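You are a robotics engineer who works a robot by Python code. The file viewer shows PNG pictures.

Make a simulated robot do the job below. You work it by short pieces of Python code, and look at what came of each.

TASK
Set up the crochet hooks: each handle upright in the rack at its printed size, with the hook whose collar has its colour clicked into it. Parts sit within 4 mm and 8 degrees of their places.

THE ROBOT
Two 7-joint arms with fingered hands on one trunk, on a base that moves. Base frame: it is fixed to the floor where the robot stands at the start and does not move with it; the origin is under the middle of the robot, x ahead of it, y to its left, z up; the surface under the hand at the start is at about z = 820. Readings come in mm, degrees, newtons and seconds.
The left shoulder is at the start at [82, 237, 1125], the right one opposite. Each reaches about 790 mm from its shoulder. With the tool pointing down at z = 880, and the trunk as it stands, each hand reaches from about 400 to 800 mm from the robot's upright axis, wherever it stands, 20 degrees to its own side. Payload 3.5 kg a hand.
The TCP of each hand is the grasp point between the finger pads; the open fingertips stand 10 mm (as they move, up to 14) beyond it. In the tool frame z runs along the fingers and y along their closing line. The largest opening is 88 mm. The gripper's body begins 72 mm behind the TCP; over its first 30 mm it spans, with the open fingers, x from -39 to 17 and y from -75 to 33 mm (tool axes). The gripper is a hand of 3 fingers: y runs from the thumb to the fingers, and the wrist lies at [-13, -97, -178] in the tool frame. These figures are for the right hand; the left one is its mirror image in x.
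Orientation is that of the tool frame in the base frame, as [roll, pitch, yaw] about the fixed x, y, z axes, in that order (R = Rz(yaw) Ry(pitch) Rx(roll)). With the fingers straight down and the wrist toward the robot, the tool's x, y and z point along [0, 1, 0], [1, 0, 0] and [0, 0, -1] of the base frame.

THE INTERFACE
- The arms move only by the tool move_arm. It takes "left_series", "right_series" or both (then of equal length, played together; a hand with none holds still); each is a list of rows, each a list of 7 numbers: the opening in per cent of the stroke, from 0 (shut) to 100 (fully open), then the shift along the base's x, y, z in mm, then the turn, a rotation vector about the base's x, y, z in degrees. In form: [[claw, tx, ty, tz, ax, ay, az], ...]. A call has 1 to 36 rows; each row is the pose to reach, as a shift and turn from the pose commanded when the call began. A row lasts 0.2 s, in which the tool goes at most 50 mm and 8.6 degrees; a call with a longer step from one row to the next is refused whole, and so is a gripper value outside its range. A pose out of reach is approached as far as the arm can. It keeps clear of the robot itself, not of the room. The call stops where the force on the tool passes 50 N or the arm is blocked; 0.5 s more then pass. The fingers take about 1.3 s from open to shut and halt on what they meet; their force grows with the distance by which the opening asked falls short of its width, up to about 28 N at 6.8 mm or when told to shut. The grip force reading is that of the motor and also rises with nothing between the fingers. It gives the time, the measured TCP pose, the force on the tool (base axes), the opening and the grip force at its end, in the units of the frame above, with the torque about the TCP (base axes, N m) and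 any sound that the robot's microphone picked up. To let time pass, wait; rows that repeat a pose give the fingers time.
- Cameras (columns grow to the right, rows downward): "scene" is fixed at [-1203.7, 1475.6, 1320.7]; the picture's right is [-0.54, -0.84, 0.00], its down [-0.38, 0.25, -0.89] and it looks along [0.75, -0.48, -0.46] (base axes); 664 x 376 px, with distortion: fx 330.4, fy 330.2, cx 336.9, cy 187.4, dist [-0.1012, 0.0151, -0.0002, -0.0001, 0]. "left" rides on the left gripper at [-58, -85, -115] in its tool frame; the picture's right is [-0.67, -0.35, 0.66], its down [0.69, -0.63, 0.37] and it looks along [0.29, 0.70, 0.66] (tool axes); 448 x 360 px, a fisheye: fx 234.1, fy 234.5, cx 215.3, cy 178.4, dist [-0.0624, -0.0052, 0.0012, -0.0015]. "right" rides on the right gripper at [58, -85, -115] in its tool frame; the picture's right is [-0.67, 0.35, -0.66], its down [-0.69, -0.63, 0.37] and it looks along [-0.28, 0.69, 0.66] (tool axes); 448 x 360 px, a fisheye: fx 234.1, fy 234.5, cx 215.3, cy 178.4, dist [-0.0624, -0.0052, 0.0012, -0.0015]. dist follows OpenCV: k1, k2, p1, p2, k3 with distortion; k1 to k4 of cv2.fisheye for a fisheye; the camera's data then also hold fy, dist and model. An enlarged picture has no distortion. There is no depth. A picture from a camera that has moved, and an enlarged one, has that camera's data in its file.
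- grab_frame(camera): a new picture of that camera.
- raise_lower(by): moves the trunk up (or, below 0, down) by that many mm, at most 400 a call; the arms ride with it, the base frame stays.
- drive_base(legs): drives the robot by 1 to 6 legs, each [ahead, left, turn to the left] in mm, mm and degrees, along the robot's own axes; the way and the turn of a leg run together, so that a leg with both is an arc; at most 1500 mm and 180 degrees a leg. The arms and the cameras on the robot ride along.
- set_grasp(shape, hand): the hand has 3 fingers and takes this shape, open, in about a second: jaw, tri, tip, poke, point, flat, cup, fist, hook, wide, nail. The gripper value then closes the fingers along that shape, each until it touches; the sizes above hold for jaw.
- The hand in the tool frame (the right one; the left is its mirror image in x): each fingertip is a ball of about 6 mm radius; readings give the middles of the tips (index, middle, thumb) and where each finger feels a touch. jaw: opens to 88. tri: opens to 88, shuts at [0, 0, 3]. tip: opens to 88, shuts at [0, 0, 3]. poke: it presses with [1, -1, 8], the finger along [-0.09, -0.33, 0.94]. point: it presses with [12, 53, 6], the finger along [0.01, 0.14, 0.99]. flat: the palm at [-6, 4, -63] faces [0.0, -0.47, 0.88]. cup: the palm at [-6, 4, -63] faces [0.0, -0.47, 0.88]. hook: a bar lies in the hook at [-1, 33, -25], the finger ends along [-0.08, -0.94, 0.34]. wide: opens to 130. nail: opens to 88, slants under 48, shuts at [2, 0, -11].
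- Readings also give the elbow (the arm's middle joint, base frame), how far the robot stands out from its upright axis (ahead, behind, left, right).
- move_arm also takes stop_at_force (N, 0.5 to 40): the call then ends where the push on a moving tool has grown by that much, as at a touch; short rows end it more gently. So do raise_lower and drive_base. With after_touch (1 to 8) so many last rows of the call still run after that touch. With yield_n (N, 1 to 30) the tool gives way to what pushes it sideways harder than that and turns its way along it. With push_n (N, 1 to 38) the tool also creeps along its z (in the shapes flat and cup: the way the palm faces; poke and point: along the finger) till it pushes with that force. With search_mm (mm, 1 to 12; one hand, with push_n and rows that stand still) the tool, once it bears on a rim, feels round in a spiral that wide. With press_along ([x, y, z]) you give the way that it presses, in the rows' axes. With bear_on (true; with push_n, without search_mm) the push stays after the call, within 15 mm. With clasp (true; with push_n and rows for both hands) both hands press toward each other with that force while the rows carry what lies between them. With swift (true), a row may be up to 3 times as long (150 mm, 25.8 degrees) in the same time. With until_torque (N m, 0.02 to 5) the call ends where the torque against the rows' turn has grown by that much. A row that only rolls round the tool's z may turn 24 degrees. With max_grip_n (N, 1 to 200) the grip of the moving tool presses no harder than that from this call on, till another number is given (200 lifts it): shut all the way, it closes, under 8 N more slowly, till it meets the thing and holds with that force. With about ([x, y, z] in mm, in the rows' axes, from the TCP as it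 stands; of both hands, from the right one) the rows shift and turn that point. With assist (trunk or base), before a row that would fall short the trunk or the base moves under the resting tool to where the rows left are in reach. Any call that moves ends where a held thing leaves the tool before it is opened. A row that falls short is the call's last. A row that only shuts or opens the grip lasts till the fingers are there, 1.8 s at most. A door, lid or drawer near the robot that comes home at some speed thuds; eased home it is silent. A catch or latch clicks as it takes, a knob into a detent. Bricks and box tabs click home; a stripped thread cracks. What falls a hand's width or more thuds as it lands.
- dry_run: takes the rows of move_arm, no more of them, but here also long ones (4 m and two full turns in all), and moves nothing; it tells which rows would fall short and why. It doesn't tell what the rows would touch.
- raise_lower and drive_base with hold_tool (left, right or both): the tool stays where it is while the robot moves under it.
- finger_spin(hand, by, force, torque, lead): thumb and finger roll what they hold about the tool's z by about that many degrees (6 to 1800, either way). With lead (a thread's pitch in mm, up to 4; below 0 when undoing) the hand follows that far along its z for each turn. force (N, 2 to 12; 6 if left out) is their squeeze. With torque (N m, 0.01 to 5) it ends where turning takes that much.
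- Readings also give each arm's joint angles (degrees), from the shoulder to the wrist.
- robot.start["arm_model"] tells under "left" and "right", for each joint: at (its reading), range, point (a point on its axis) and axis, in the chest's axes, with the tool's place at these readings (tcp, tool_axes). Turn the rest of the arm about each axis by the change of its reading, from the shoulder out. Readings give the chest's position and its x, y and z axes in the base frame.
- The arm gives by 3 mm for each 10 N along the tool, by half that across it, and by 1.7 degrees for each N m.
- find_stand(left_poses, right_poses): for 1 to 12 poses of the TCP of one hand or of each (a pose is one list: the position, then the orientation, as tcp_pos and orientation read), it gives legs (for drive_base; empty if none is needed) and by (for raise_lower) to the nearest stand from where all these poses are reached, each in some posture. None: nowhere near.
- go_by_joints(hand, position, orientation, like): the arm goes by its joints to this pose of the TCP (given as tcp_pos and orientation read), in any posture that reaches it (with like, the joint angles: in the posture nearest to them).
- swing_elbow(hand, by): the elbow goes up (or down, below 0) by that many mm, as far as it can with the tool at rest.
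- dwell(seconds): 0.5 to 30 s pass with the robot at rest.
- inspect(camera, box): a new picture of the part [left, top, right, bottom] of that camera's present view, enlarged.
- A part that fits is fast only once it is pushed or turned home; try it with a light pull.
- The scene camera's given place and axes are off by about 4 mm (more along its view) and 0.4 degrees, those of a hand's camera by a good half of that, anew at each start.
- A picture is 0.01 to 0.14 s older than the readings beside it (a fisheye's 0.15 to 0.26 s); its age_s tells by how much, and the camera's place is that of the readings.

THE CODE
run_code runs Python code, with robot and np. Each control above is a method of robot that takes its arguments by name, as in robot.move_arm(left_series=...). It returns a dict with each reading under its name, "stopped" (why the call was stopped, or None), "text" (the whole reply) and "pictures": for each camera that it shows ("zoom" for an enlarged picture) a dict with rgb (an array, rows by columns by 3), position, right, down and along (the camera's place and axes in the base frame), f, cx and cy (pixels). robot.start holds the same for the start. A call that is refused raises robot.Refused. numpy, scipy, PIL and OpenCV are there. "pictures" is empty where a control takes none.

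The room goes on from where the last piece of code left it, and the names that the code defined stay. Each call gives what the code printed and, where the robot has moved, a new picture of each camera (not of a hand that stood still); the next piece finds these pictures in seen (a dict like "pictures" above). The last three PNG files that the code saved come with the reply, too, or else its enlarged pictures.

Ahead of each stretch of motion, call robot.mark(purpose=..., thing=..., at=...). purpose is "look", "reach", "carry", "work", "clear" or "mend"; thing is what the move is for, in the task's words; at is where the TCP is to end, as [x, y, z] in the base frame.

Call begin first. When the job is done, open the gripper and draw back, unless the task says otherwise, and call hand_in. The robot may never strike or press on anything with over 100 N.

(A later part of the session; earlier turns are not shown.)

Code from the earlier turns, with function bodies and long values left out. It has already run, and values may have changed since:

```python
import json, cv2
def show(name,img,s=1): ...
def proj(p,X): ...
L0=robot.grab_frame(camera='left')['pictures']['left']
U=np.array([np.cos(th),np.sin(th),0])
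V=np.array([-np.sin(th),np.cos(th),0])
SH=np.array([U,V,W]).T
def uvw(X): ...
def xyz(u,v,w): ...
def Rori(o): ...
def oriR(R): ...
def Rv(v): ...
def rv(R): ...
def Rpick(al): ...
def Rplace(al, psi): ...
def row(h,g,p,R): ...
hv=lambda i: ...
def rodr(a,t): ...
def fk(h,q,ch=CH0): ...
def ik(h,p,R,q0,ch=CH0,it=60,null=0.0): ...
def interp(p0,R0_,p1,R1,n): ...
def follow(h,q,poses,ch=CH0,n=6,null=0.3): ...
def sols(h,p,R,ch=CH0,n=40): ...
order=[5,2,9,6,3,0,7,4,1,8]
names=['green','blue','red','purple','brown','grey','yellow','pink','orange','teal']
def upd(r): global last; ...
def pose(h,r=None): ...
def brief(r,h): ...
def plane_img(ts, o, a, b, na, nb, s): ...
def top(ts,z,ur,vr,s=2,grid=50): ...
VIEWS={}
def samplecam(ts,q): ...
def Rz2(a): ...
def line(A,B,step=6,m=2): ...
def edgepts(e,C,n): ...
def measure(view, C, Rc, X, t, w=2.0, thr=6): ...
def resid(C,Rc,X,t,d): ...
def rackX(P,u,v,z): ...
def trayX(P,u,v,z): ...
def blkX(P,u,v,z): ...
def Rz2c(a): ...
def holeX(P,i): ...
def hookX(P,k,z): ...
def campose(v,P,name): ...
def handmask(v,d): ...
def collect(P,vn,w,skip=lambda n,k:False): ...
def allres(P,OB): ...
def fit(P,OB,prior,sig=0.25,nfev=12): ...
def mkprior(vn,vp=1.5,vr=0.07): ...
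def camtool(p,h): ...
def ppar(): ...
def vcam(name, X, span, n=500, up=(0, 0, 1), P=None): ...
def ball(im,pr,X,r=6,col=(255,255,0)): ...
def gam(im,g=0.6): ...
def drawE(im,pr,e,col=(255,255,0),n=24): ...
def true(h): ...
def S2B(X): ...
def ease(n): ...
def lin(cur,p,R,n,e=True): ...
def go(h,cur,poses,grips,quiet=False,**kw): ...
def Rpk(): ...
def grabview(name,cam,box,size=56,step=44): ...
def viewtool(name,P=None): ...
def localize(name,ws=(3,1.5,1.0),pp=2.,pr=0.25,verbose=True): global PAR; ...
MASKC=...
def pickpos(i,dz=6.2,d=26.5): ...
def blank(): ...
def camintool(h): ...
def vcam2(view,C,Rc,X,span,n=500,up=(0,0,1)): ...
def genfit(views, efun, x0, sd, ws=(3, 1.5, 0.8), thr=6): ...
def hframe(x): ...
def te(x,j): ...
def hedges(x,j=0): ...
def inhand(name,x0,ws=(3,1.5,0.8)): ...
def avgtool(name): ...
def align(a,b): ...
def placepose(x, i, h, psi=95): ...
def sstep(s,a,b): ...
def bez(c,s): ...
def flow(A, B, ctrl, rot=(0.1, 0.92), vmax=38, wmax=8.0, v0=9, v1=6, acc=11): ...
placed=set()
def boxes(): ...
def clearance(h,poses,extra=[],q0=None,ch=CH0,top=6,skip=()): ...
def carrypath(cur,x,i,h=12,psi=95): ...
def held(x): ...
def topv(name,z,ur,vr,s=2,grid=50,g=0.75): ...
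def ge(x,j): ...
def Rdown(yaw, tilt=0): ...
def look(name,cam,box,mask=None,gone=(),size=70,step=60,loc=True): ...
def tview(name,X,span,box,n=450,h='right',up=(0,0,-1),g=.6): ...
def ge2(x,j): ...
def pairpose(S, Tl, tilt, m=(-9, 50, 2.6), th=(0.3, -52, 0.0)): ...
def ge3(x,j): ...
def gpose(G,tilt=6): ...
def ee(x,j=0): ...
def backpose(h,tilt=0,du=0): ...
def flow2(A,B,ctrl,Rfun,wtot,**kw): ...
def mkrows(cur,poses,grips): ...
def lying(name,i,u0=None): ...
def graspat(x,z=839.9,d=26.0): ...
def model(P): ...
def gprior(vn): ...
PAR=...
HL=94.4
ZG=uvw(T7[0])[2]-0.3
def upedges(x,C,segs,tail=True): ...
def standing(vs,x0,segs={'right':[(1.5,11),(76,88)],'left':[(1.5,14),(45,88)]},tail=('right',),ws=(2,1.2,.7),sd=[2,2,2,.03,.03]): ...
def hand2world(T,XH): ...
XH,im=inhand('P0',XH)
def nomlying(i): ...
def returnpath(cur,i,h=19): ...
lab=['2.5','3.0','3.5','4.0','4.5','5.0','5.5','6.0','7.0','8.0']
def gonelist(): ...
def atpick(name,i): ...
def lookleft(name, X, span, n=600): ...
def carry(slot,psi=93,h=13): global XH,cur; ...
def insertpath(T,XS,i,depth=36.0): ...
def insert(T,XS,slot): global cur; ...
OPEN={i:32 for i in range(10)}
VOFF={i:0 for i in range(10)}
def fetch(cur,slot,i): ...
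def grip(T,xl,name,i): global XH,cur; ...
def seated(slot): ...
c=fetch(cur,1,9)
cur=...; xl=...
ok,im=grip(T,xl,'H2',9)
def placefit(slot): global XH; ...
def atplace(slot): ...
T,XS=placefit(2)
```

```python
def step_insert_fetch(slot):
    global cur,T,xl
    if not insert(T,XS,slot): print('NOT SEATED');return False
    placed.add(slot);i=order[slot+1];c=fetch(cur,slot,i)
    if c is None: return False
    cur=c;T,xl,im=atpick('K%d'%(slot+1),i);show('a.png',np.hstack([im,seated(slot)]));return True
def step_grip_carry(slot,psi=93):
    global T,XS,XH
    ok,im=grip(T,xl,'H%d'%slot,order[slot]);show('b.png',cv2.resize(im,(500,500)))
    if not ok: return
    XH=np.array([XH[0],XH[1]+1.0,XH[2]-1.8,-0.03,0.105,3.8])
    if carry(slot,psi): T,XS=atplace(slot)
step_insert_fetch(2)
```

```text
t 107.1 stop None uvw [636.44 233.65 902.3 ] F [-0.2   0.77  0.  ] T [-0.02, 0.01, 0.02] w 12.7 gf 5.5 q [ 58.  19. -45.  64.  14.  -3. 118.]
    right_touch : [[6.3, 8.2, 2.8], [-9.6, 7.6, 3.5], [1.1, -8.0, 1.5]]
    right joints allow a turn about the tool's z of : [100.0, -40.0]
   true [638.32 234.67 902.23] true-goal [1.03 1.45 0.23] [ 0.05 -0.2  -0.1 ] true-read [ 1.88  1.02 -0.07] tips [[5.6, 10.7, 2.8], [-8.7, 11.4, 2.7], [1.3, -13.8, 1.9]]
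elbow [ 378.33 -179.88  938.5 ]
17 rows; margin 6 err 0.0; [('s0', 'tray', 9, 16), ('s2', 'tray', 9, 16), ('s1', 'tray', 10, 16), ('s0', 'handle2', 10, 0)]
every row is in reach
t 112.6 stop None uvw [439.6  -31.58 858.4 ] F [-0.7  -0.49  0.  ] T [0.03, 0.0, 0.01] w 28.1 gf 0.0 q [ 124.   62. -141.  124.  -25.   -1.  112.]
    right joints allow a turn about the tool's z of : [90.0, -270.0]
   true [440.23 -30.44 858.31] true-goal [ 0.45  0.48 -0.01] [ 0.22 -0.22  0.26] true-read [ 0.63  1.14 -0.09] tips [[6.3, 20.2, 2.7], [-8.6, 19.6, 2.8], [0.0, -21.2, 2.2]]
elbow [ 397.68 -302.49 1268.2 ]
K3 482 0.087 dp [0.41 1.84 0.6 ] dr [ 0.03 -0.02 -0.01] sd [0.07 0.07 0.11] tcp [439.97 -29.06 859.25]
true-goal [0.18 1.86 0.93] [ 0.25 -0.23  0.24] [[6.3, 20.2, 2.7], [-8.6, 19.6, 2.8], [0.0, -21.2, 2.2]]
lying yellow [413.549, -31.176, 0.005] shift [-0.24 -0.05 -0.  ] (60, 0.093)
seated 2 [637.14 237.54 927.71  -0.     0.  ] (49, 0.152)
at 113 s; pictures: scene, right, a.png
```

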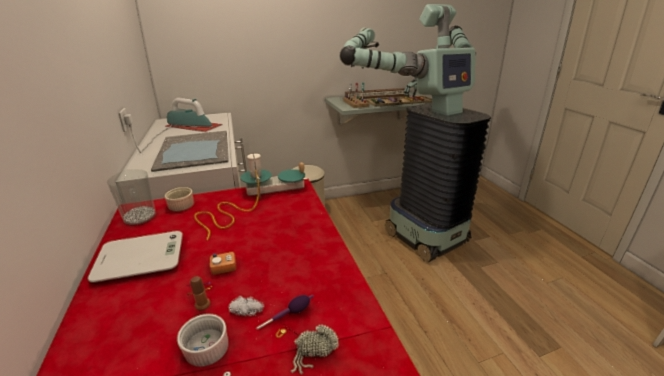

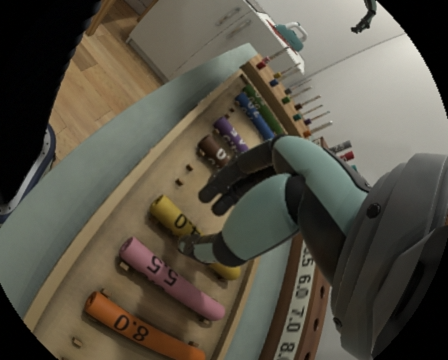

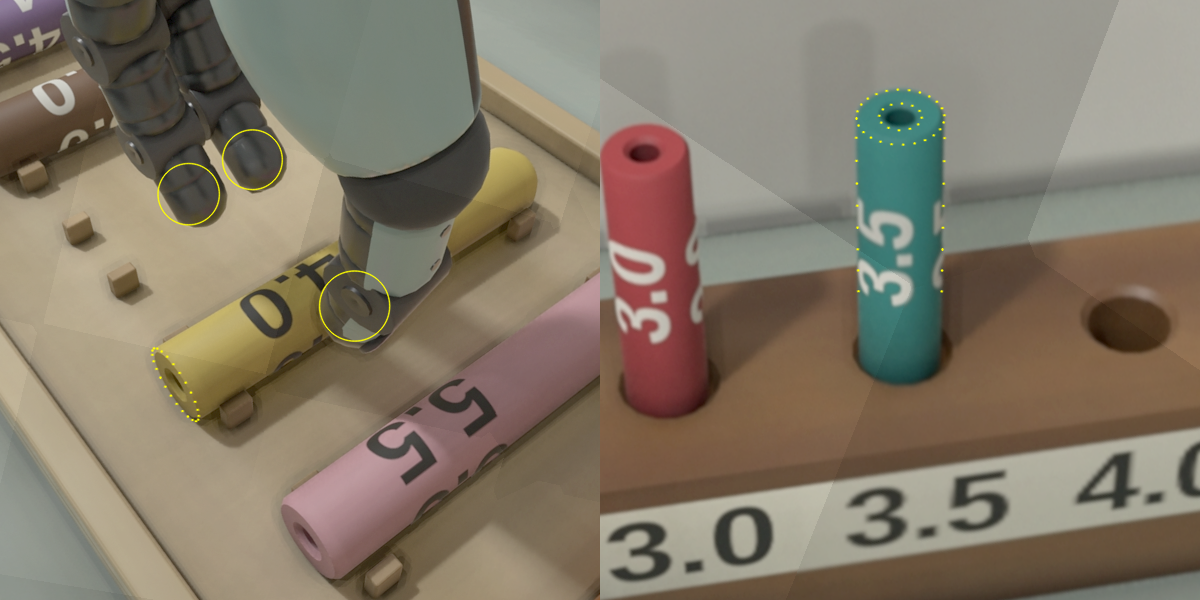

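```python
step_grip_carry(3)
```

```text
t 115.5 stop None uvw [440.27 -32.54 837.8 ] F [ 0.03 -0.92 -0.2 ] T [0.01, -0.01, 0.01] w 13.6 gf 5.6 q [ 120.   61. -140.  123.  -25.   -3.  111.]
    right_touch : [[4.6, 7.9, 3.6], [-9.6, 8.2, 4.0], [-0.3, -7.9, 1.8]]
    right joints allow a turn about the tool's z of : [90.0, -270.0]
   true [438.57 -31.98 837.3 ] true-goal [-0.98 -0.94 -1.82] [-0.27  0.12 -0.08] true-read [-1.7   0.56 -0.5 ] tips [[4.9, 11.6, 3.0], [-9.5, 13.0, 3.0], [-0.2, -12.4, 1.9]]
116.0 [[5.8, 8.0, 4.7], [-8.2, 8.1, 3.2], [0.1, -7.9, 3.4]] [[5.1, 11.9, 3.7], [-8.6, 11.6, 2.4], [-0.2, -12.4, 1.9]] [-0.11, -0.17, 0.34] 6.0
inhand [26.205, 0.572, 2.941, -0.008, 0.057, 3.801] [0.1  0.28 0.36 0.   0.   0.06] (80, 0.071) tail [-68.04  -0.18   8.28] at x=-2 [-2.    0.35  4.54]
GRIP OK 4.538946505760196
17 rows; margin 14 err 0.0; [('x0', 'rack', 12, 16), ('x0', 'tray', 23, 0), ('x0', 'handle2', 30, 16), ('s2', 'tray', 30, 0), ('s4', 'wall', 32, 16)]
every row is in reach
t 120.2 stop None uvw [636.   185.67 950.1 ] F [-0.09 -0.44 -0.7 ] T [0.0, -0.01, 0.05] w 12.0 gf 6.3 q [ 58.  32. -48.  79.  12. -10. 133.]
    right_touch : [[5.0, 8.4, 3.8], [-8.9, 8.2, 3.4], [0.6, -7.9, 3.4]]
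    right joints allow a turn about the tool's z of : [120.0, -70.0]
   true [635.52 187.04 951.08] true-goal [-0.99 -0.25  0.28] [0.12 0.31 0.29] true-read [-0.48  1.37  0.98] tips [[5.1, 11.9, 3.7], [-8.6, 11.6, 2.4], [-0.2, -12.4, 1.9]]
[[4.4, 6.3, 2.4], [-9.1, 7.0, 2.4], [0.1, -7.6, 1.7]] [0.05, 0.06, -0.06] [ 390.32 -241.35  962.  ]
P3 272 0.077 dp [-0.18 -1.36 -0.89] dr [0.01 0.15 0.09] sd [0.23 0.14 0.23] tcp [635.69 185.51 949.41]
true-goal [-0.83 -1.78 -1.39] [0.06 0.37 0.41]
score 72 [25.584, 0.605, 1.798, -0.016, 0.113, 3.799] right only [635.438, 189.924, 974.682, 0.007, 0.01] tail [-1.   -0.33]
both [634.35, 188.351, 974.974, 0.02, 0.028] (134, 0.094) tail [-0.91 -0.2 ] 11.197450071362482
at 121 s; pictures: scene, right, b.png, a.png
```

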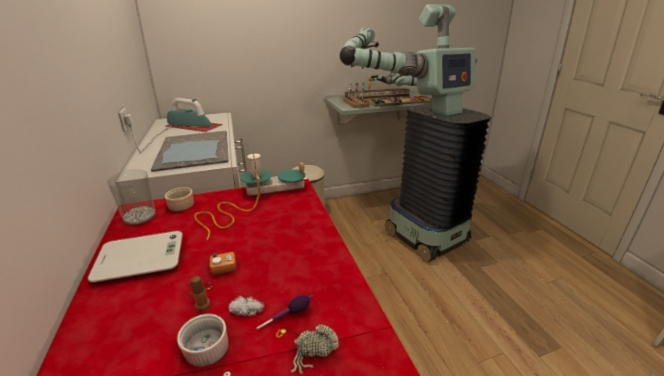

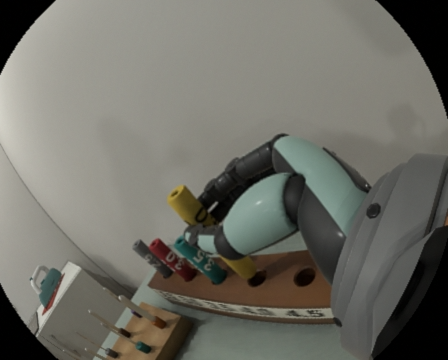

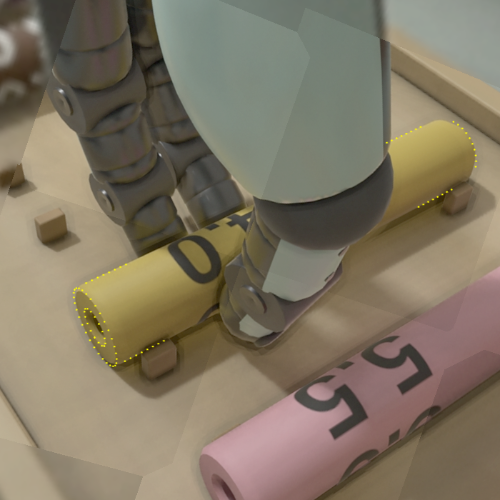

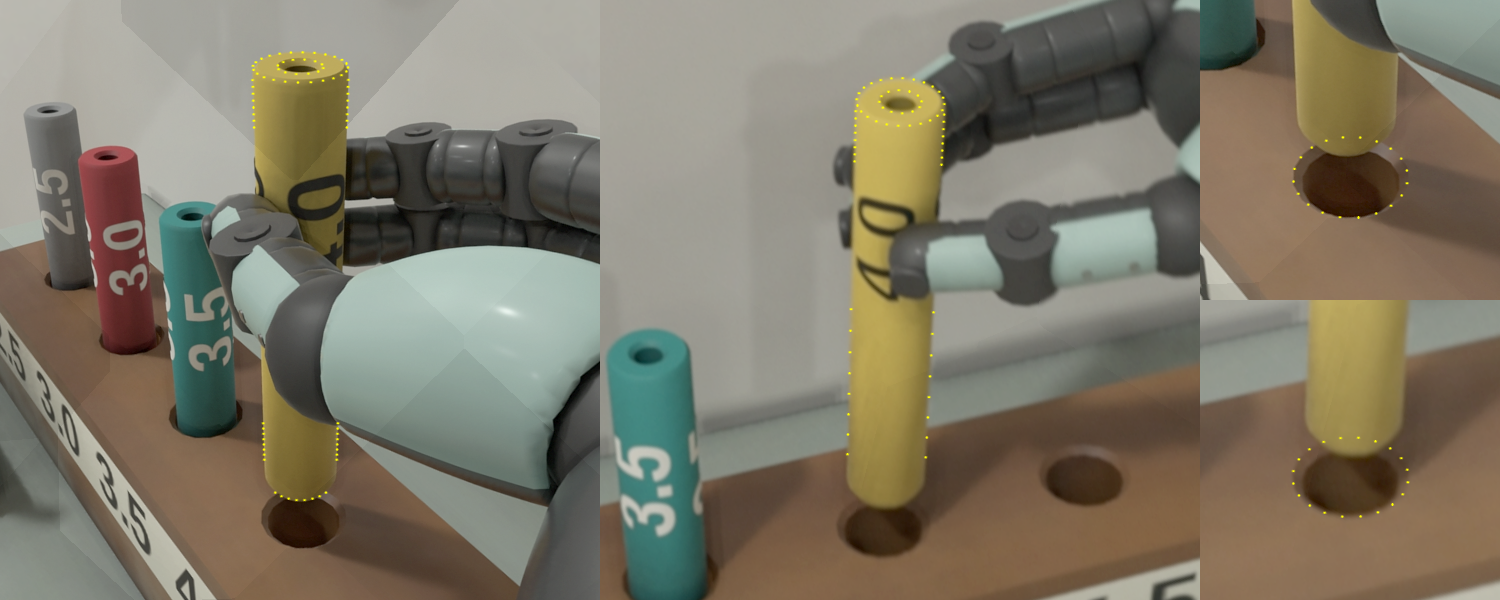

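```python
step_insert_fetch(3)
```

```text
t 123.1 stop None uvw [638.92 187.57 902.9 ] F [-0.2   0.77 -1.  ] T [0.02, -0.01, 0.0] w 13.7 gf 6.4 q [ 56.  28. -48.  72.  10.  -4. 129.]
    right_touch : [[5.3, 7.4, 2.6], [-9.3, 7.4, 3.3], [0.6, -7.9, 1.8]]
    right joints allow a turn about the tool's z of : [40.0, -50.0]
   true [638.26 188.86 902.7 ] true-goal [0.62 1.67 0.3 ] [-0.21 -0.46 -0.1 ] true-read [-0.66  1.29 -0.2 ] tips [[5.4, 10.8, 2.4], [-10.2, 11.7, 2.8], [0.1, -13.3, 2.0]]
elbow [ 383.49 -229.5   944.9 ]
17 rows; margin 14 err 0.0; [('s0', 'handle3', 7, 0), ('s0', 'tray', 9, 16), ('s2', 'tray', 9, 16), ('s1', 'handle3', 9, 0)]
every row is in reach
t 128.6 stop None uvw [439.6   96.51 857.8 ] F [-0.1  -0.03  0.3 ] T [-0.01, 0.03, 0.01] w 27.4 gf 0.2 q [ 125.   38. -134.  112.  -10.   -5.  119.]
    right joints allow a turn about the tool's z of : [70.0, -200.0]
   true [439.44  96.49 858.77] true-goal [ 0.66 -0.13  0.45] [-0.1  -0.08  0.12] true-read [-0.16 -0.02  0.97] tips [[5.6, 20.1, 2.7], [-10.5, 20.0, 3.5], [0.0, -20.4, 2.8]]
elbow [ 412.13 -172.36 1268.2 ]
K4 321 0.07 dp [-0.38  1.11  0.87] dr [0.07 0.09 0.01] sd [0.09 0.12 0.19] tcp [438.79  97.72 859.27]
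true-goal [0.02 1.09 0.96] [-0.1   0.    0.08] [[5.6, 20.1, 2.7], [-10.5, 20.0, 3.5], [0.0, -20.4, 2.8]]
lying purple [412.553, 96.028, -0.006] shift [-0.22 -0.39 -0.01] (63, 0.101)
seated 3 [637.03 190.89 928.19  -0.    -0.  ] (52, 0.143)
at 129 s; pictures: scene, right, a.png
```

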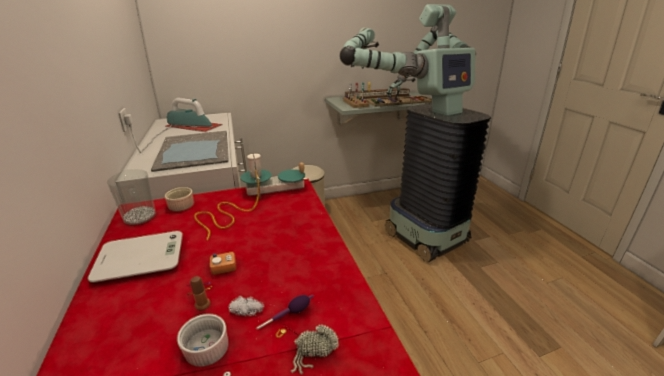

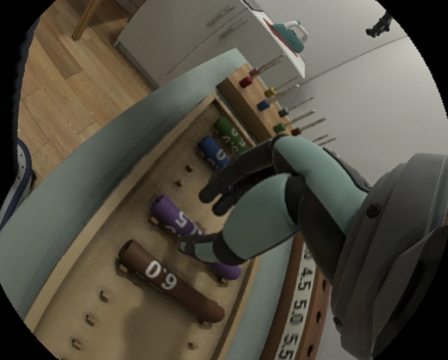

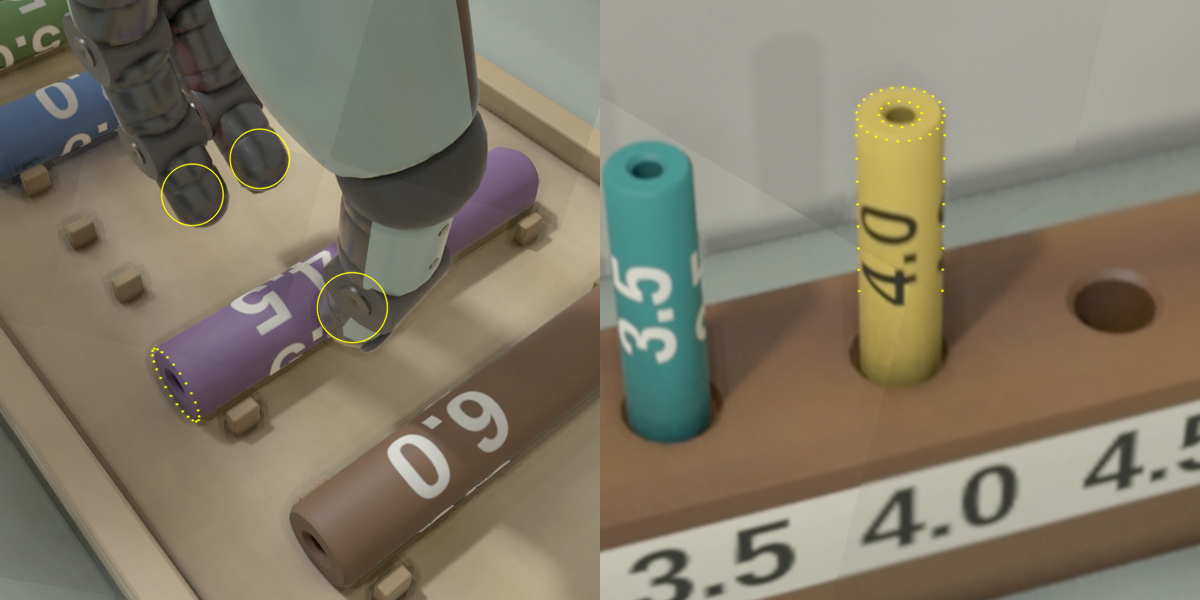

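```python
xl[2]=0.003
step_grip_carry(4)
```

```text
t 131.7 stop None uvw [439.79  94.6  838.9 ] F [ 0.13 -0.9   0.6 ] T [0.0, 0.0, -0.02] w 12.2 gf 6.2 q [ 122.   38. -133.  112.  -10.   -7.  118.]
    right_touch : [[6.1, 8.7, 5.3], [-9.2, 8.2, 3.2], [0.9, -7.1, 2.0]]
    right joints allow a turn about the tool's z of : [90.0, -200.0]
   true [439.8   95.7  838.52] true-goal [ 1.25 -0.41 -0.6 ] [ 0.31 -0.2   0.29] true-read [ 0.01  1.1  -0.38] tips [[4.8, 12.4, 4.0], [-8.5, 13.1, 2.8], [-0.3, -11.8, 1.4]]
132.2 [[5.0, 8.3, 2.9], [-10.2, 7.4, 4.1], [0.3, -7.4, 2.4]] [[4.5, 12.3, 2.6], [-10.1, 11.6, 3.0], [-0.3, -11.8, 1.4]] [0.38, -0.53, 0.73] 5.2
inhand [26.991, -0.42, 2.156, -0.006, 0.061, 3.854] [0.1  0.33 0.4  0.   0.   0.09] (75, 0.08) tail [-67.23  -0.97   7.86] at x=-2 [-2.   -0.59  3.91]
GRIP OK 3.9119365206841756
16 rows; margin 20 err 0.0; [('x0', 'rack', 12, 15), ('x0', 'tray', 26, 0), ('x0', 'handle3', 30, 15), ('s4', 'wall', 31, 15), ('s1', 'handle3', 33, 15)]
every row is in reach
t 136.1 stop None uvw [637.72 140.11 948.4 ] F [ 0.1   0.03 -0.1 ] T [0.02, 0.0, -0.02] w 13.4 gf 5.8 q [ 55.  39. -48.  85.  10.  -8. 138.]
    right_touch : [[5.1, 9.2, 2.8], [-8.9, 7.6, 2.7], [0.5, -7.2, 2.4]]
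    right joints allow a turn about the tool's z of : [40.0, -80.0]
   true [637.08 141.28 949.85] true-goal [-0.54 -0.89 -0.12] [-0.32 -0.07 -0.15] true-read [-0.64  1.17  1.45] tips [[4.5, 12.3, 2.6], [-10.1, 11.6, 3.0], [-0.3, -11.8, 1.4]]
[[5.1, 9.5, 2.5], [-9.0, 7.1, 3.1], [0.2, -7.4, 2.1]] [0.06, -0.08, -0.04] [ 387.86 -282.01  967.4 ]
P4 319 0.073 dp [ 0.43 -0.5   0.15] dr [0.08 0.12 0.1 ] sd [0.21 0.12 0.24] tcp [637.53 140.67 949.31]
true-goal [-0.08 -1.5  -0.66] [-0.24  0.01 -0.11]
score 67 [26.677, 2.358, 1.539, -0.057, 0.098, 3.83] right only [638.882, 145.17, 975.718, -0.026, -0.012] tail [-0.81 -1.28]
both [638.2, 144.245, 975.891, -0.015, 0.003] (139, 0.086) tail [-0.48 -0.82] 12.114380089721635
at 137 s; pictures: scene, right, b.png, a.png
```

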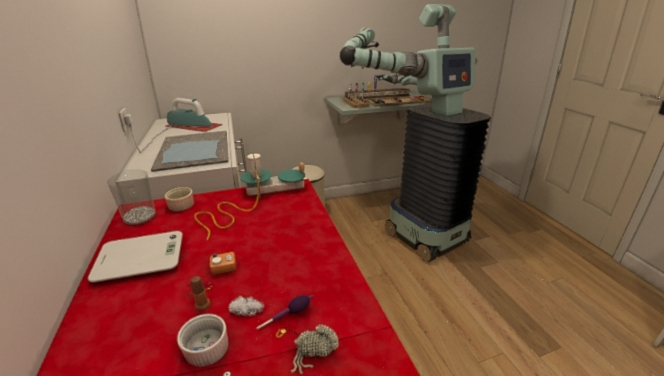

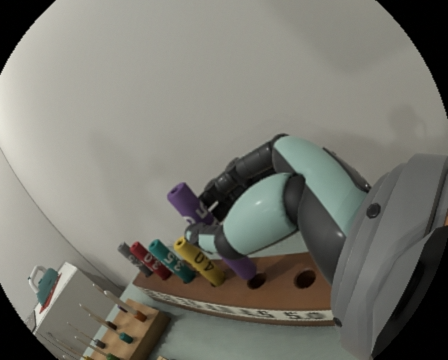

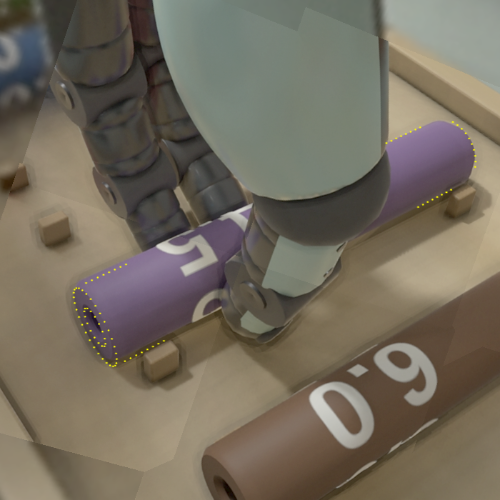

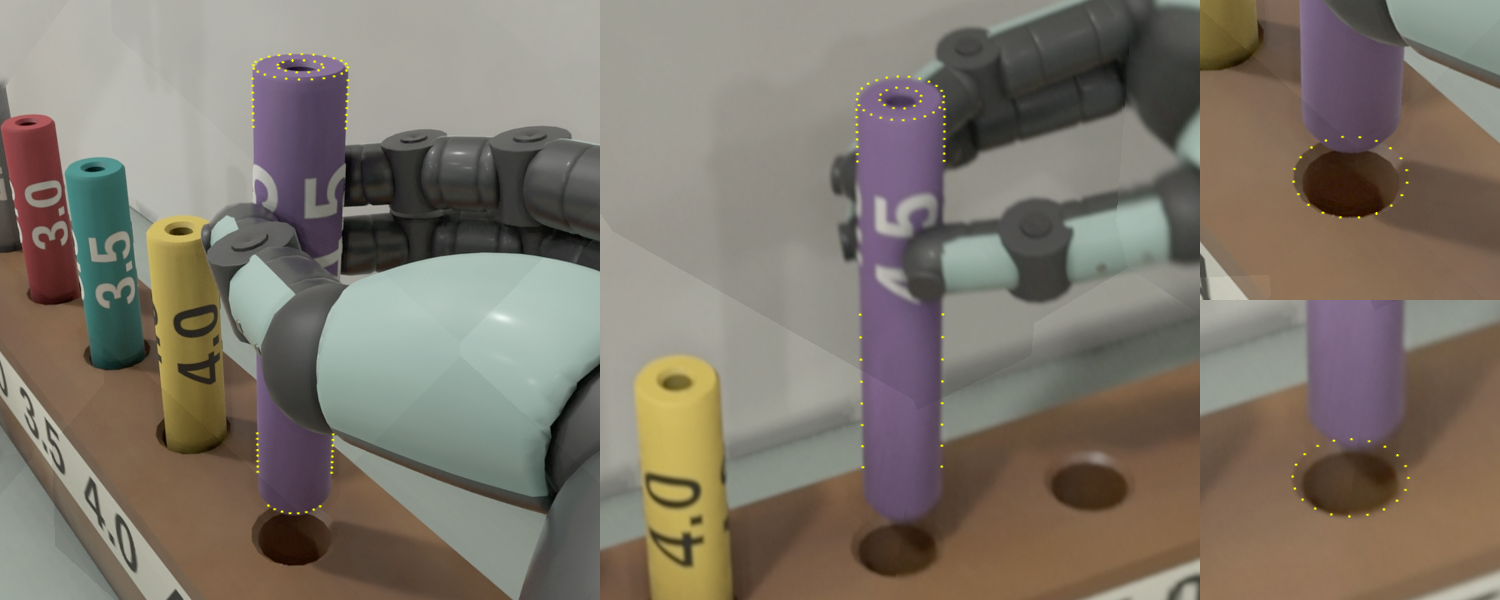

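```python
p_=insertpath(T,XS,4)[-1];placed.add(4);clearance('right',returnpath(p_,0)[1:]+[graspat(nomlying(0),ZG)],top=8,skip=('tray','shelf'));placed.discard(4)
step_insert_fetch(4)
```

```text
19 rows; margin 16 err 0.0; [('s0', 'handle4', 1, 0), ('s1', 'handle4', 3, 0), ('s3', 'handle4', 9, 3), ('s2', 'handle4', 13, 0), ('s9', 'rack', 17, 0), ('s8', 'rack', 19, 0), ('s3', 'block', 28, 18), ('s4', 'handle4', 28, 4)]
t 139.0 stop None uvw [637.51 141.71 901.2 ] F [-0.92 -0.45  0.1 ] T [-0.03, 0.0, 0.0] w 13.3 gf 5.8 q [ 50.  33. -45.  78.   4.  -1. 132.]
    right_touch : [[4.6, 8.3, 2.5], [-8.4, 7.8, 3.3], [-1.3, -6.5, 2.8]]
    right joints allow a turn about the tool's z of : [50.0, -60.0]
   true [637.67 144.1  903.04] true-goal [0.87 2.63 1.8 ] [ 0.19 -0.07 -0.04] true-read [0.17 2.39 1.84] tips [[4.5, 12.3, 2.6], [-10.1, 11.6, 3.0], [-0.3, -11.8, 1.4]]
elbow [ 368.12 -265.89  933.3 ]
17 rows; margin 16 err 0.0; [('s0', 'handle4', 1, 0), ('s1', 'handle4', 3, 0), ('s0', 'tray', 9, 16), ('s2', 'tray', 9, 16)]
every row is in reach
t 144.6 stop None uvw [438.27 224.15 859.  ] F [-1.09  0.23  0.  ] T [0.0, 0.0, 0.0] w 24.1 gf 0.1 q [ 126.   18. -129.   90.   -9.    4.  129.]
    right joints allow a turn about the tool's z of : [10.0, -90.0]
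   true [437.09 223.9  859.91] true-goal [-0.69  1.46  1.6 ] [0.04 0.15 0.1 ] true-read [-1.17 -0.25  0.91] tips [[5.4, 16.9, 2.8], [-10.0, 16.7, 3.1], [0.1, -18.1, 2.2]]
elbow [ 386.52  -70.01 1249.9 ]
K5 223 0.066 dp [-0.22 -0.59  0.39] dr [0.02 0.13 0.05] sd [0.11 0.19 0.2 ] tcp [437.29 223.23 859.65]
true-goal [-0.49  0.79  1.34] [0.06 0.39 0.17] [[5.4, 16.9, 2.8], [-10.0, 16.7, 3.1], [0.1, -18.1, 2.2]]
lying green [411.452, 221.276, 0.0] shift [-0.33 -0.96 -0.01] (59, 0.1)
seated 4 [637.49 145.81 927.9   -0.     0.  ] (49, 0.116)
at 145 s; pictures: scene, right, a.png
```

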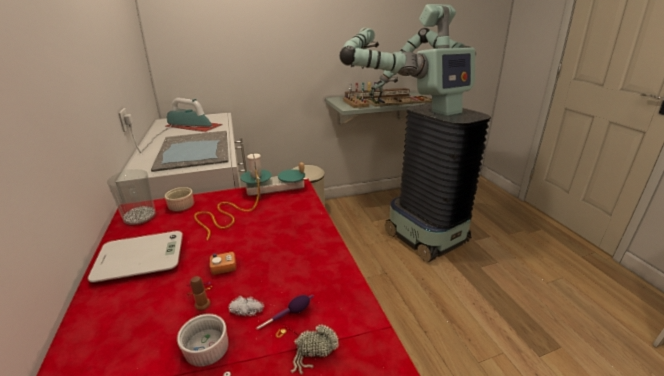

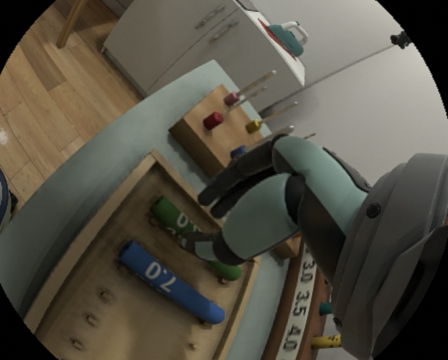

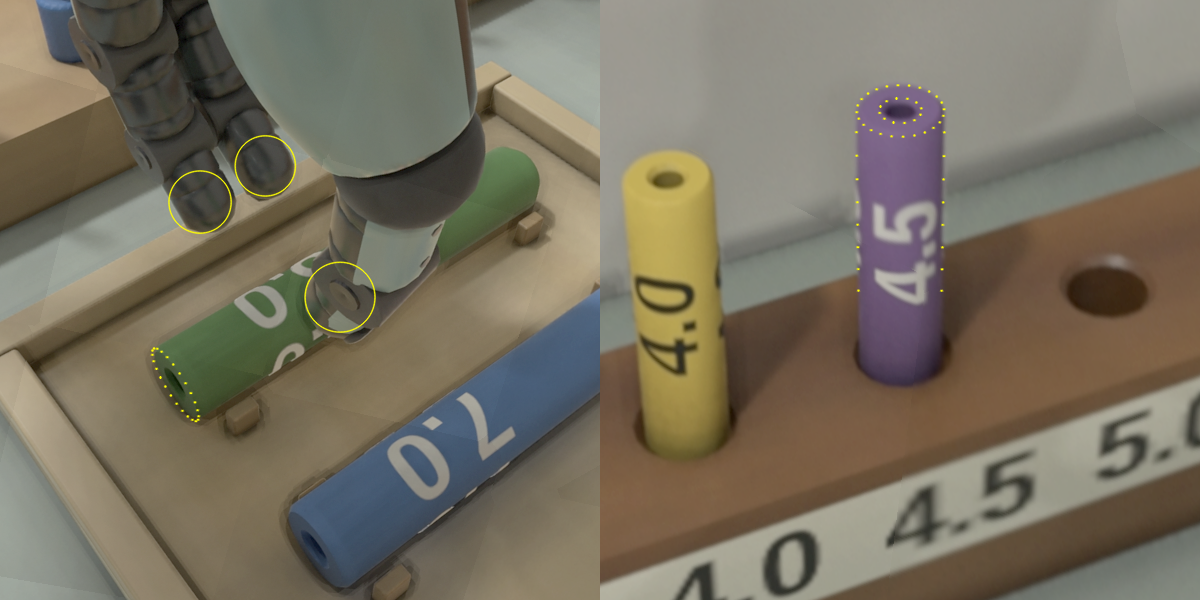

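```python
def carrypath(cur,x,i,h=12,psi=95):
    B=placepose(x,i,h,psi);left=uvw(cur[0])[1]>uvw(B[0])[1]-40
    return flow(cur,B,[cur[0]+[0,0,110],B[0]+[0,0,45]-(40*U+25*V if left else 25*U)],rot=(0.05,0.9))
xl[2]=0.004
p_=graspat(xl,ZG);x_=np.array([26,.8,1,-.03,.105,3.8]);clearance('right',carrypath(p_,x_,5,13,93),held(x_),top=6,skip=('tray','shelf'))
step_grip_carry(5)
```

```text
19 rows; margin 17 err 0.0; [('x0', 'rack', 12, 18), ('x0', 'handle4', 30, 18), ('s4', 'wall', 31, 18), ('s4', 'hook_blue', 33, 0), ('s1', 'handle4', 34, 18), ('s3', 'block', 34, 0)]
t 147.3 stop None uvw [437.64 221.81 837.6 ] F [0.28 1.31 1.4 ] T [0.0, 0.03, 0.0] w 12.3 gf 6.1 q [ 124.   17. -130.   90.   -8.    0.  128.]
    right_touch : [[5.5, 8.2, 7.1], [-10.2, 5.4, 3.4], [0.1, -9.9, 2.2]]
    right joints allow a turn about the tool's z of : [10.0, -90.0]
   true [438.3  221.95 838.27] true-goal [ 0.85  1.36 -0.85] [ 0.39 -0.22 -0.21] true-read [0.67 0.13 0.67] tips [[4.6, 10.3, 4.0], [-10.5, 10.7, 4.3], [0.1, -15.0, 2.0]]
147.8 [[5.1, 7.1, 3.7], [-9.5, 6.3, 3.8], [0.3, -9.8, 1.3]] [[5.2, 10.6, 3.1], [-10.0, 10.4, 2.6], [-0.3, -13.0, 1.4]] [0.45, 1.69, 1.64] 6.5
inhand [26.473, -1.906, 2.212, 0.007, 0.062, 3.783] [0.11 0.31 0.43 0.   0.   0.06] (81, 0.096) tail [-67.74  -1.27   8.08] at x=-2 [-2.   -1.71  3.98]
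GRIP OK 3.98440067541475
17 rows; margin 22 err 0.0; [('x0', 'rack', 12, 16), ('x0', 'tray', 24, 0), ('s4', 'wall', 29, 16), ('x0', 'handle4', 30, 16), ('s2', 'tray', 31, 0)]
every row is in reach
t 151.9 stop None uvw [640.2   95.58 947.6 ] F [-0.17 -0.15  0.1 ] T [-0.01, 0.01, -0.01] w 11.9 gf 6.2 q [ 53.  46. -48.  88.  12.  -4. 137.]
    right_touch : [[5.1, 6.2, 2.5], [-8.2, 5.5, 3.1], [0.2, -9.4, 2.2]]
    right joints allow a turn about the tool's z of : [40.0, -80.0]
   true [640.05  96.62 948.25] true-goal [ 0.85  0.25 -2.28] [-0.07  0.13 -0.15] true-read [-0.15  1.04  0.65] tips [[5.2, 10.6, 3.1], [-10.0, 10.4, 2.6], [-0.3, -13.0, 1.4]]
[[5.2, 6.0, 3.0], [-8.5, 5.6, 2.9], [-0.4, -9.8, 1.5]] [-0.07, 0.31, -0.46] [ 377.44 -320.72  976.8 ]
P5 365 0.081 dp [ 0.37 -1.54  0.73] dr [0.08 0.11 0.22] sd [0.2  0.11 0.23] tcp [640.17  95.17 948.65]
true-goal [ 0.97 -1.2  -1.88] [-0.14  0.15  0.04]
score 67 [26.843, -0.16, 2.611, -0.039, 0.069, 3.824] right only [639.0, 100.578, 975.051, -0.01, -0.039] tail [ 0.74 -2.54]
both [638.264, 99.529, 975.237, 0.001, -0.024] (124, 0.102) tail [ 0.97 -2.19] 11.460740702248927
at 152 s; pictures: scene, right, b.png, a.png
```

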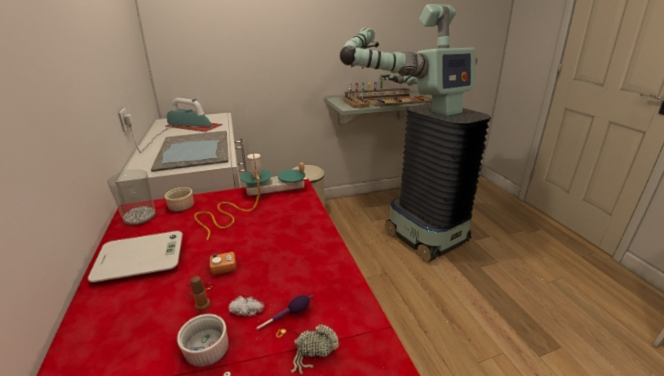

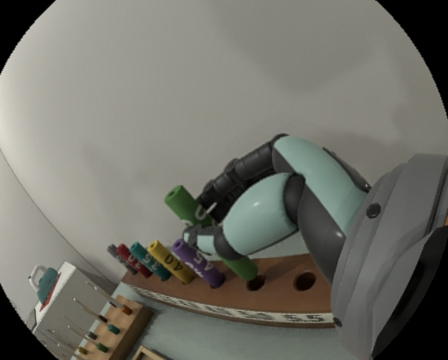

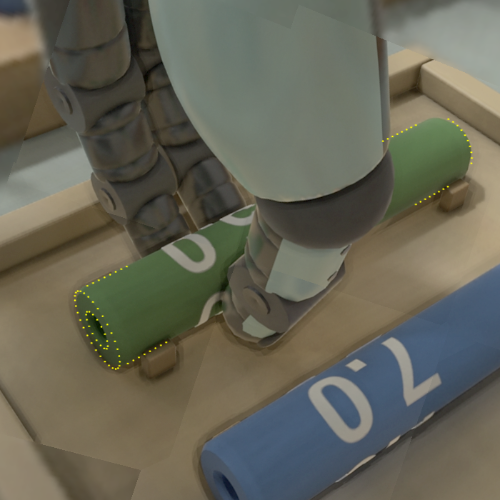

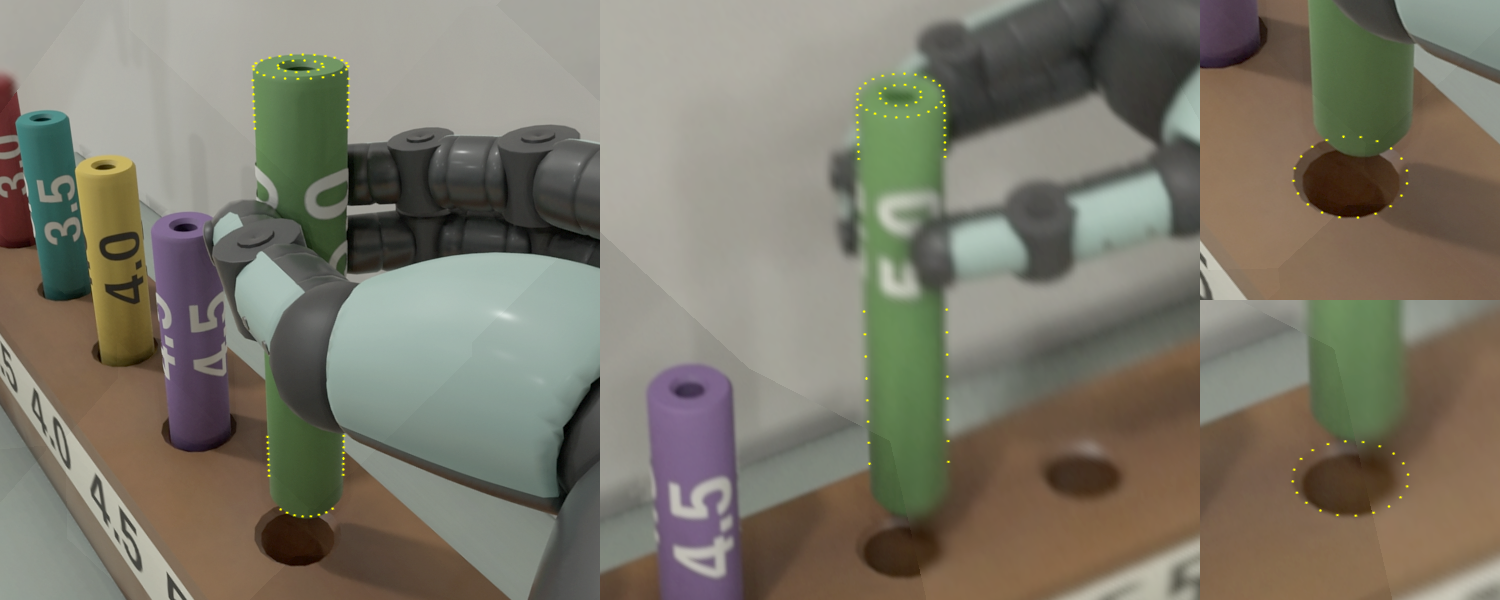

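```python
def returnpath(cur,i,h=19):
    B=graspat(nomlying(i),ZG+h);return flow(cur,B,[cur[0]-80*cur[1][:,2]+[0,0,25],(cur[0]+B[0])/2+[0,0,70]-40*V,B[0]+[0,0,60]],rot=(0.1,0.88))
step_insert_fetch(5)
```

```text
t 154.8 stop None uvw [639.4   95.48 901.8 ] F [ 1.21  0.52 -0.1 ] T [-0.01, -0.02, -0.04] w 11.9 gf 5.9 q [ 47.  40. -45.  82.   7.   3. 131.]
    right_touch : [[4.5, 6.1, 3.7], [-8.0, 5.8, 3.5], [0.1, -8.4, 1.8]]
    right joints allow a turn about the tool's z of : [50.0, -70.0]
   true [638.57  96.31 904.36] true-goal [-0.48  0.84  3.22] [-0.37 -0.15 -0.22] true-read [-0.83  0.84  2.56] tips [[5.2, 10.6, 3.1], [-10.0, 10.4, 2.6], [-0.3, -13.0, 1.4]]
elbow [ 363.49 -301.84  941.8 ]
18 rows; margin 18 err 0.1; [('s9', 'rack', 7, 0), ('s0', 'tray', 8, 17), ('s2', 'tray', 9, 17), ('s8', 'rack', 9, 0)]
every row is in reach
t 161.2 stop None uvw [440.45 -68.68 859.1 ] F [ 0.22 -0.05  0.4 ] T [-0.02, -0.03, -0.01] w 26.5 gf 0.1 q [  91.   82. -103.  126.  -94.   28.  151.]
    right joints allow a turn about the tool's z of : [0.0, 0.0]
   true [441.38 -68.68 859.59] true-goal [1.28 2.18 1.28] [0.26 0.2  0.27] true-read [0.94 0.   0.49] tips [[5.1, 20.6, 2.7], [-8.9, 20.7, 3.6], [0.2, -20.9, 3.4]]
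elbow [ 362.69 -403.99 1185.1 ]
K6 439 0.097 dp [0.31 1.65 0.01] dr [-0.07 -0.06 -0.02] sd [0.07 0.07 0.11] tcp [441.06 -67.07 859.26]
true-goal [0.96 3.8  0.94] [0.17 0.12 0.3 ] [[5.1, 20.6, 2.7], [-8.9, 20.7, 3.6], [0.2, -20.9, 3.4]]
lying pink [413.823, -71.023, 0.007] shift [-0.28  0.05 -0.  ] (61, 0.058)
seated 5 [637.72  99.98 927.71  -0.    -0.  ] (43, 0.329)
at 162 s; pictures: scene, right, a.png
```

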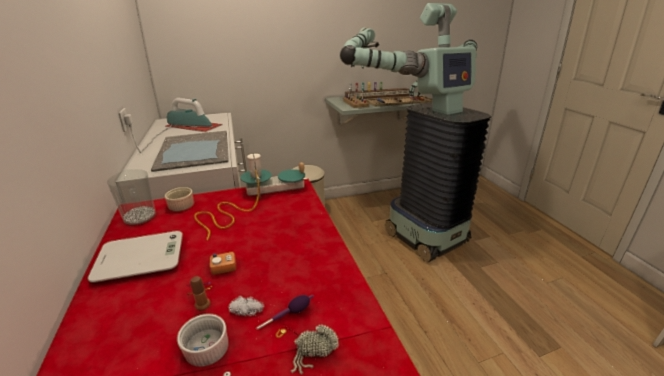

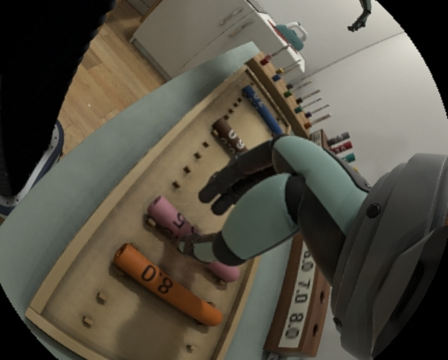

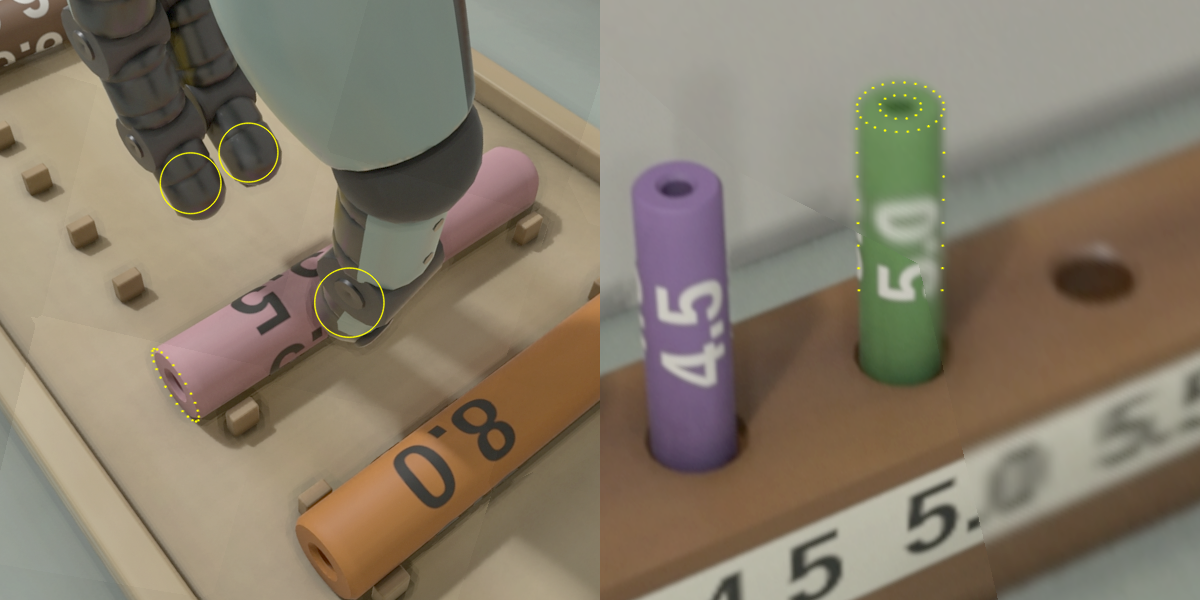

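```python
def lookleft(name,X,span,n=600):
    uv=proj(L0,S2B(np.array([X+[0,0,55],X-[0,0,50],X+[-30,45,-50],X+[-30,-45,-50]])));lo=uv.min(0)-6;hi=uv.max(0)+6
    look(name,'left',[int(max(0,lo[0])),int(max(0,lo[1])),int(min(448,hi[0])),int(min(360,hi[1]))],None,gonelist(),26,20,loc=False)
    localize(name,verbose=False,pp=1.0,pr=0.1)
    im,pr=vcam(name,X,span,n);return gam(im,.75),pr
def precheck(slot,psi=93):
    p_=graspat(xl,ZG);x_=np.array([26,.8,1,-.03,.105,3.8]);path=carrypath(p_,x_,slot,13,psi)
    d=robot.dry_run(right_series=mkrows(T,[p_]+path+[placepose(x_,slot,-38,psi)],[0]*40))['text'].split('\n')[0];print('pre',d);return d.startswith('every')
if precheck(6): step_grip_carry(6)
```

```text
pre every row is in reach
t 164.3 stop None uvw [438.27 -73.39 838.2 ] F [-0.4  -0.83  0.9 ] T [-0.02, -0.01, 0.04] w 11.0 gf 5.9 q [  88.   80. -104.  125.  -99.   25.  155.]
    right_touch : [[4.0, 8.0, 4.0], [-9.4, 7.9, 1.8], [-0.3, -8.7, 2.9]]
    right joints allow a turn about the tool's z of : [0.0, 0.0]
   true [438.51 -72.17 839.13] true-goal [-1.31 -1.33  0.01] [ 0.   -0.26 -0.12] true-read [0.24 1.22 0.93] tips [[4.9, 12.8, 4.1], [-9.1, 13.2, 2.8], [0.7, -12.4, 2.8]]
164.8 [[4.2, 7.6, 4.0], [-8.7, 7.8, 3.5], [-0.7, -7.8, 3.0]] [[4.9, 12.8, 4.1], [-9.1, 13.2, 2.8], [0.7, -12.4, 2.8]] [-0.27, -0.41, 0.07] 6.3
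inhand [25.942, 0.84, 2.643, -0.012, 0.067, 3.797] [0.1  0.26 0.36 0.   0.   0.06] (83, 0.069) tail [-68.24  -0.33   8.94] at x=-2 [-2.    0.49  4.51]
GRIP OK 4.510493833312287
16 rows; margin 21 err 0.0; [('x0', 'rack', 12, 15), ('x0', 'tray', 25, 0), ('x0', 'handle5', 30, 15), ('s4', 'wall', 32, 15), ('s2', 'tray', 33, 0)]
every row is in reach
t 168.9 stop None uvw [636.16  48.73 949.9 ] F [0.19 0.05 0.8 ] T [0.0, 0.01, 0.0] w 11.0 gf 6.3 q [ 49.  53. -47.  91.   0.   0. 149.]
    right_touch : [[5.3, 8.1, 2.6], [-8.4, 8.0, 2.1], [-0.1, -7.5, 3.4]]
    right joints allow a turn about the tool's z of : [40.0, -90.0]
   true [635.3   49.99 952.28] true-goal [-1.28  0.    1.26] [-0.3   0.29 -0.03] true-read [-0.86  1.27  2.38] tips [[6.2, 12.1, 3.1], [-9.1, 11.8, 3.0], [0.7, -12.4, 2.8]]
[[5.5, 7.6, 3.2], [-9.0, 7.8, 2.1], [-0.4, -8.4, 2.7]] [0.37, 0.07, -0.34] [ 362.32 -353.32  991.6 ]
P6 416 0.077 dp [ 0.96 -1.58 -0.3 ] dr [0.04 0.15 0.13] sd [0.2  0.1  0.21] tcp [636.43  48.15 950.09]
true-goal [-0.15 -1.84 -0.94] [-0.38  0.36  0.01]
Traceback (most recent call last):
  File "code59", line 13, in step_grip_carry
    if carry(slot,psi): T,XS=atplace(slot)
                             ~~~~~~~^^^^^^
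  File "code58", line 19, in atplace
    lookleft('LP%d'%slot,holeX(PAR,slot)+[0,0,45],120);return placefit(slot)
    ~~~~~~~~^^^^^^^^^^^^^^^^^^^^^^^^^^^^^^^^^^^^^^^^^^
  File "code66", line 3, in lookleft
    uv=proj(L0,S2B(np.array([X+[0,0,55],X-[0,0,50],X+[-30,45,-50],X+[-30,-45,-50]])));lo=uv.min(0)-6;hi=uv.max(0)+6
               ~~~^^^^^^^^^^^^^^^^^^^^^^^^^^^^^^^^^^^^^^^^^^^^^^^^^^^^^^^^^^^^^^^^^^
  File "code15", line 7, in S2B
    def S2B(X): return SH@np.asarray(X,float)
                       ~~^~~~~~~~~~~~~~~~~~~~
ValueError: matmul: Input operand 1 has a mismatch in its core dimension 0, with gufunc signature (n?,k),(k,m?)->(n?,m?) (size 4 is different from 3)
at 169 s; pictures: scene, right, b.png
```

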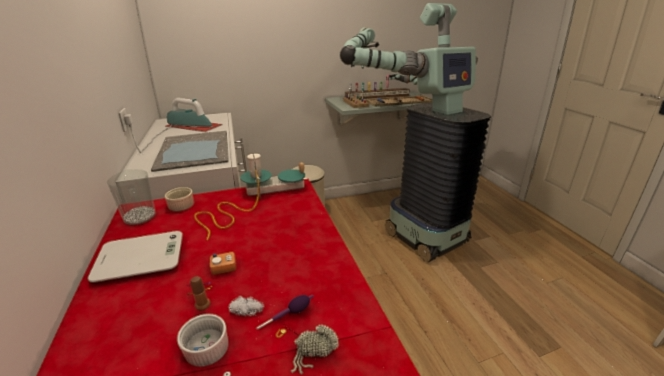

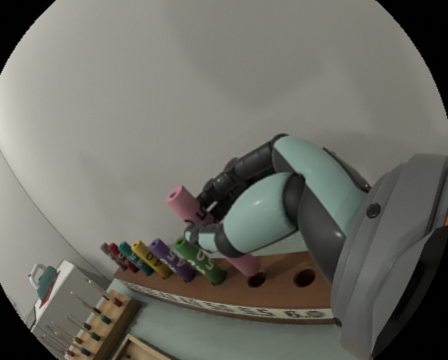

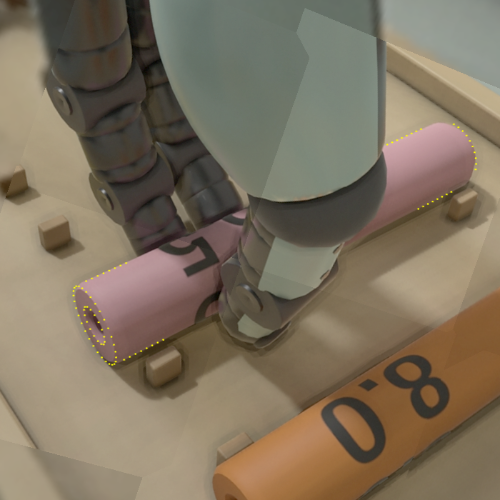

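```python
def S2B(X): return np.asarray(X,float)@SH.T
lookleft('LP6',holeX(PAR,6)+[0,0,45],120);T,XS=placefit(6)
```

```text
403 3 the op, or a key or number that it needs
score 69 [25.67, 0.345, 3.188, 0.012, 0.068, 3.793] right only [635.867, 54.135, 975.246, 0.038, -0.041] tail [ 1.98 -3.36]
both [635.015, 52.871, 975.624, 0.048, -0.026] (138, 0.11) tail [ 2.07 -3.19] 11.847825713767747
at 169 s; pictures: a.png
```

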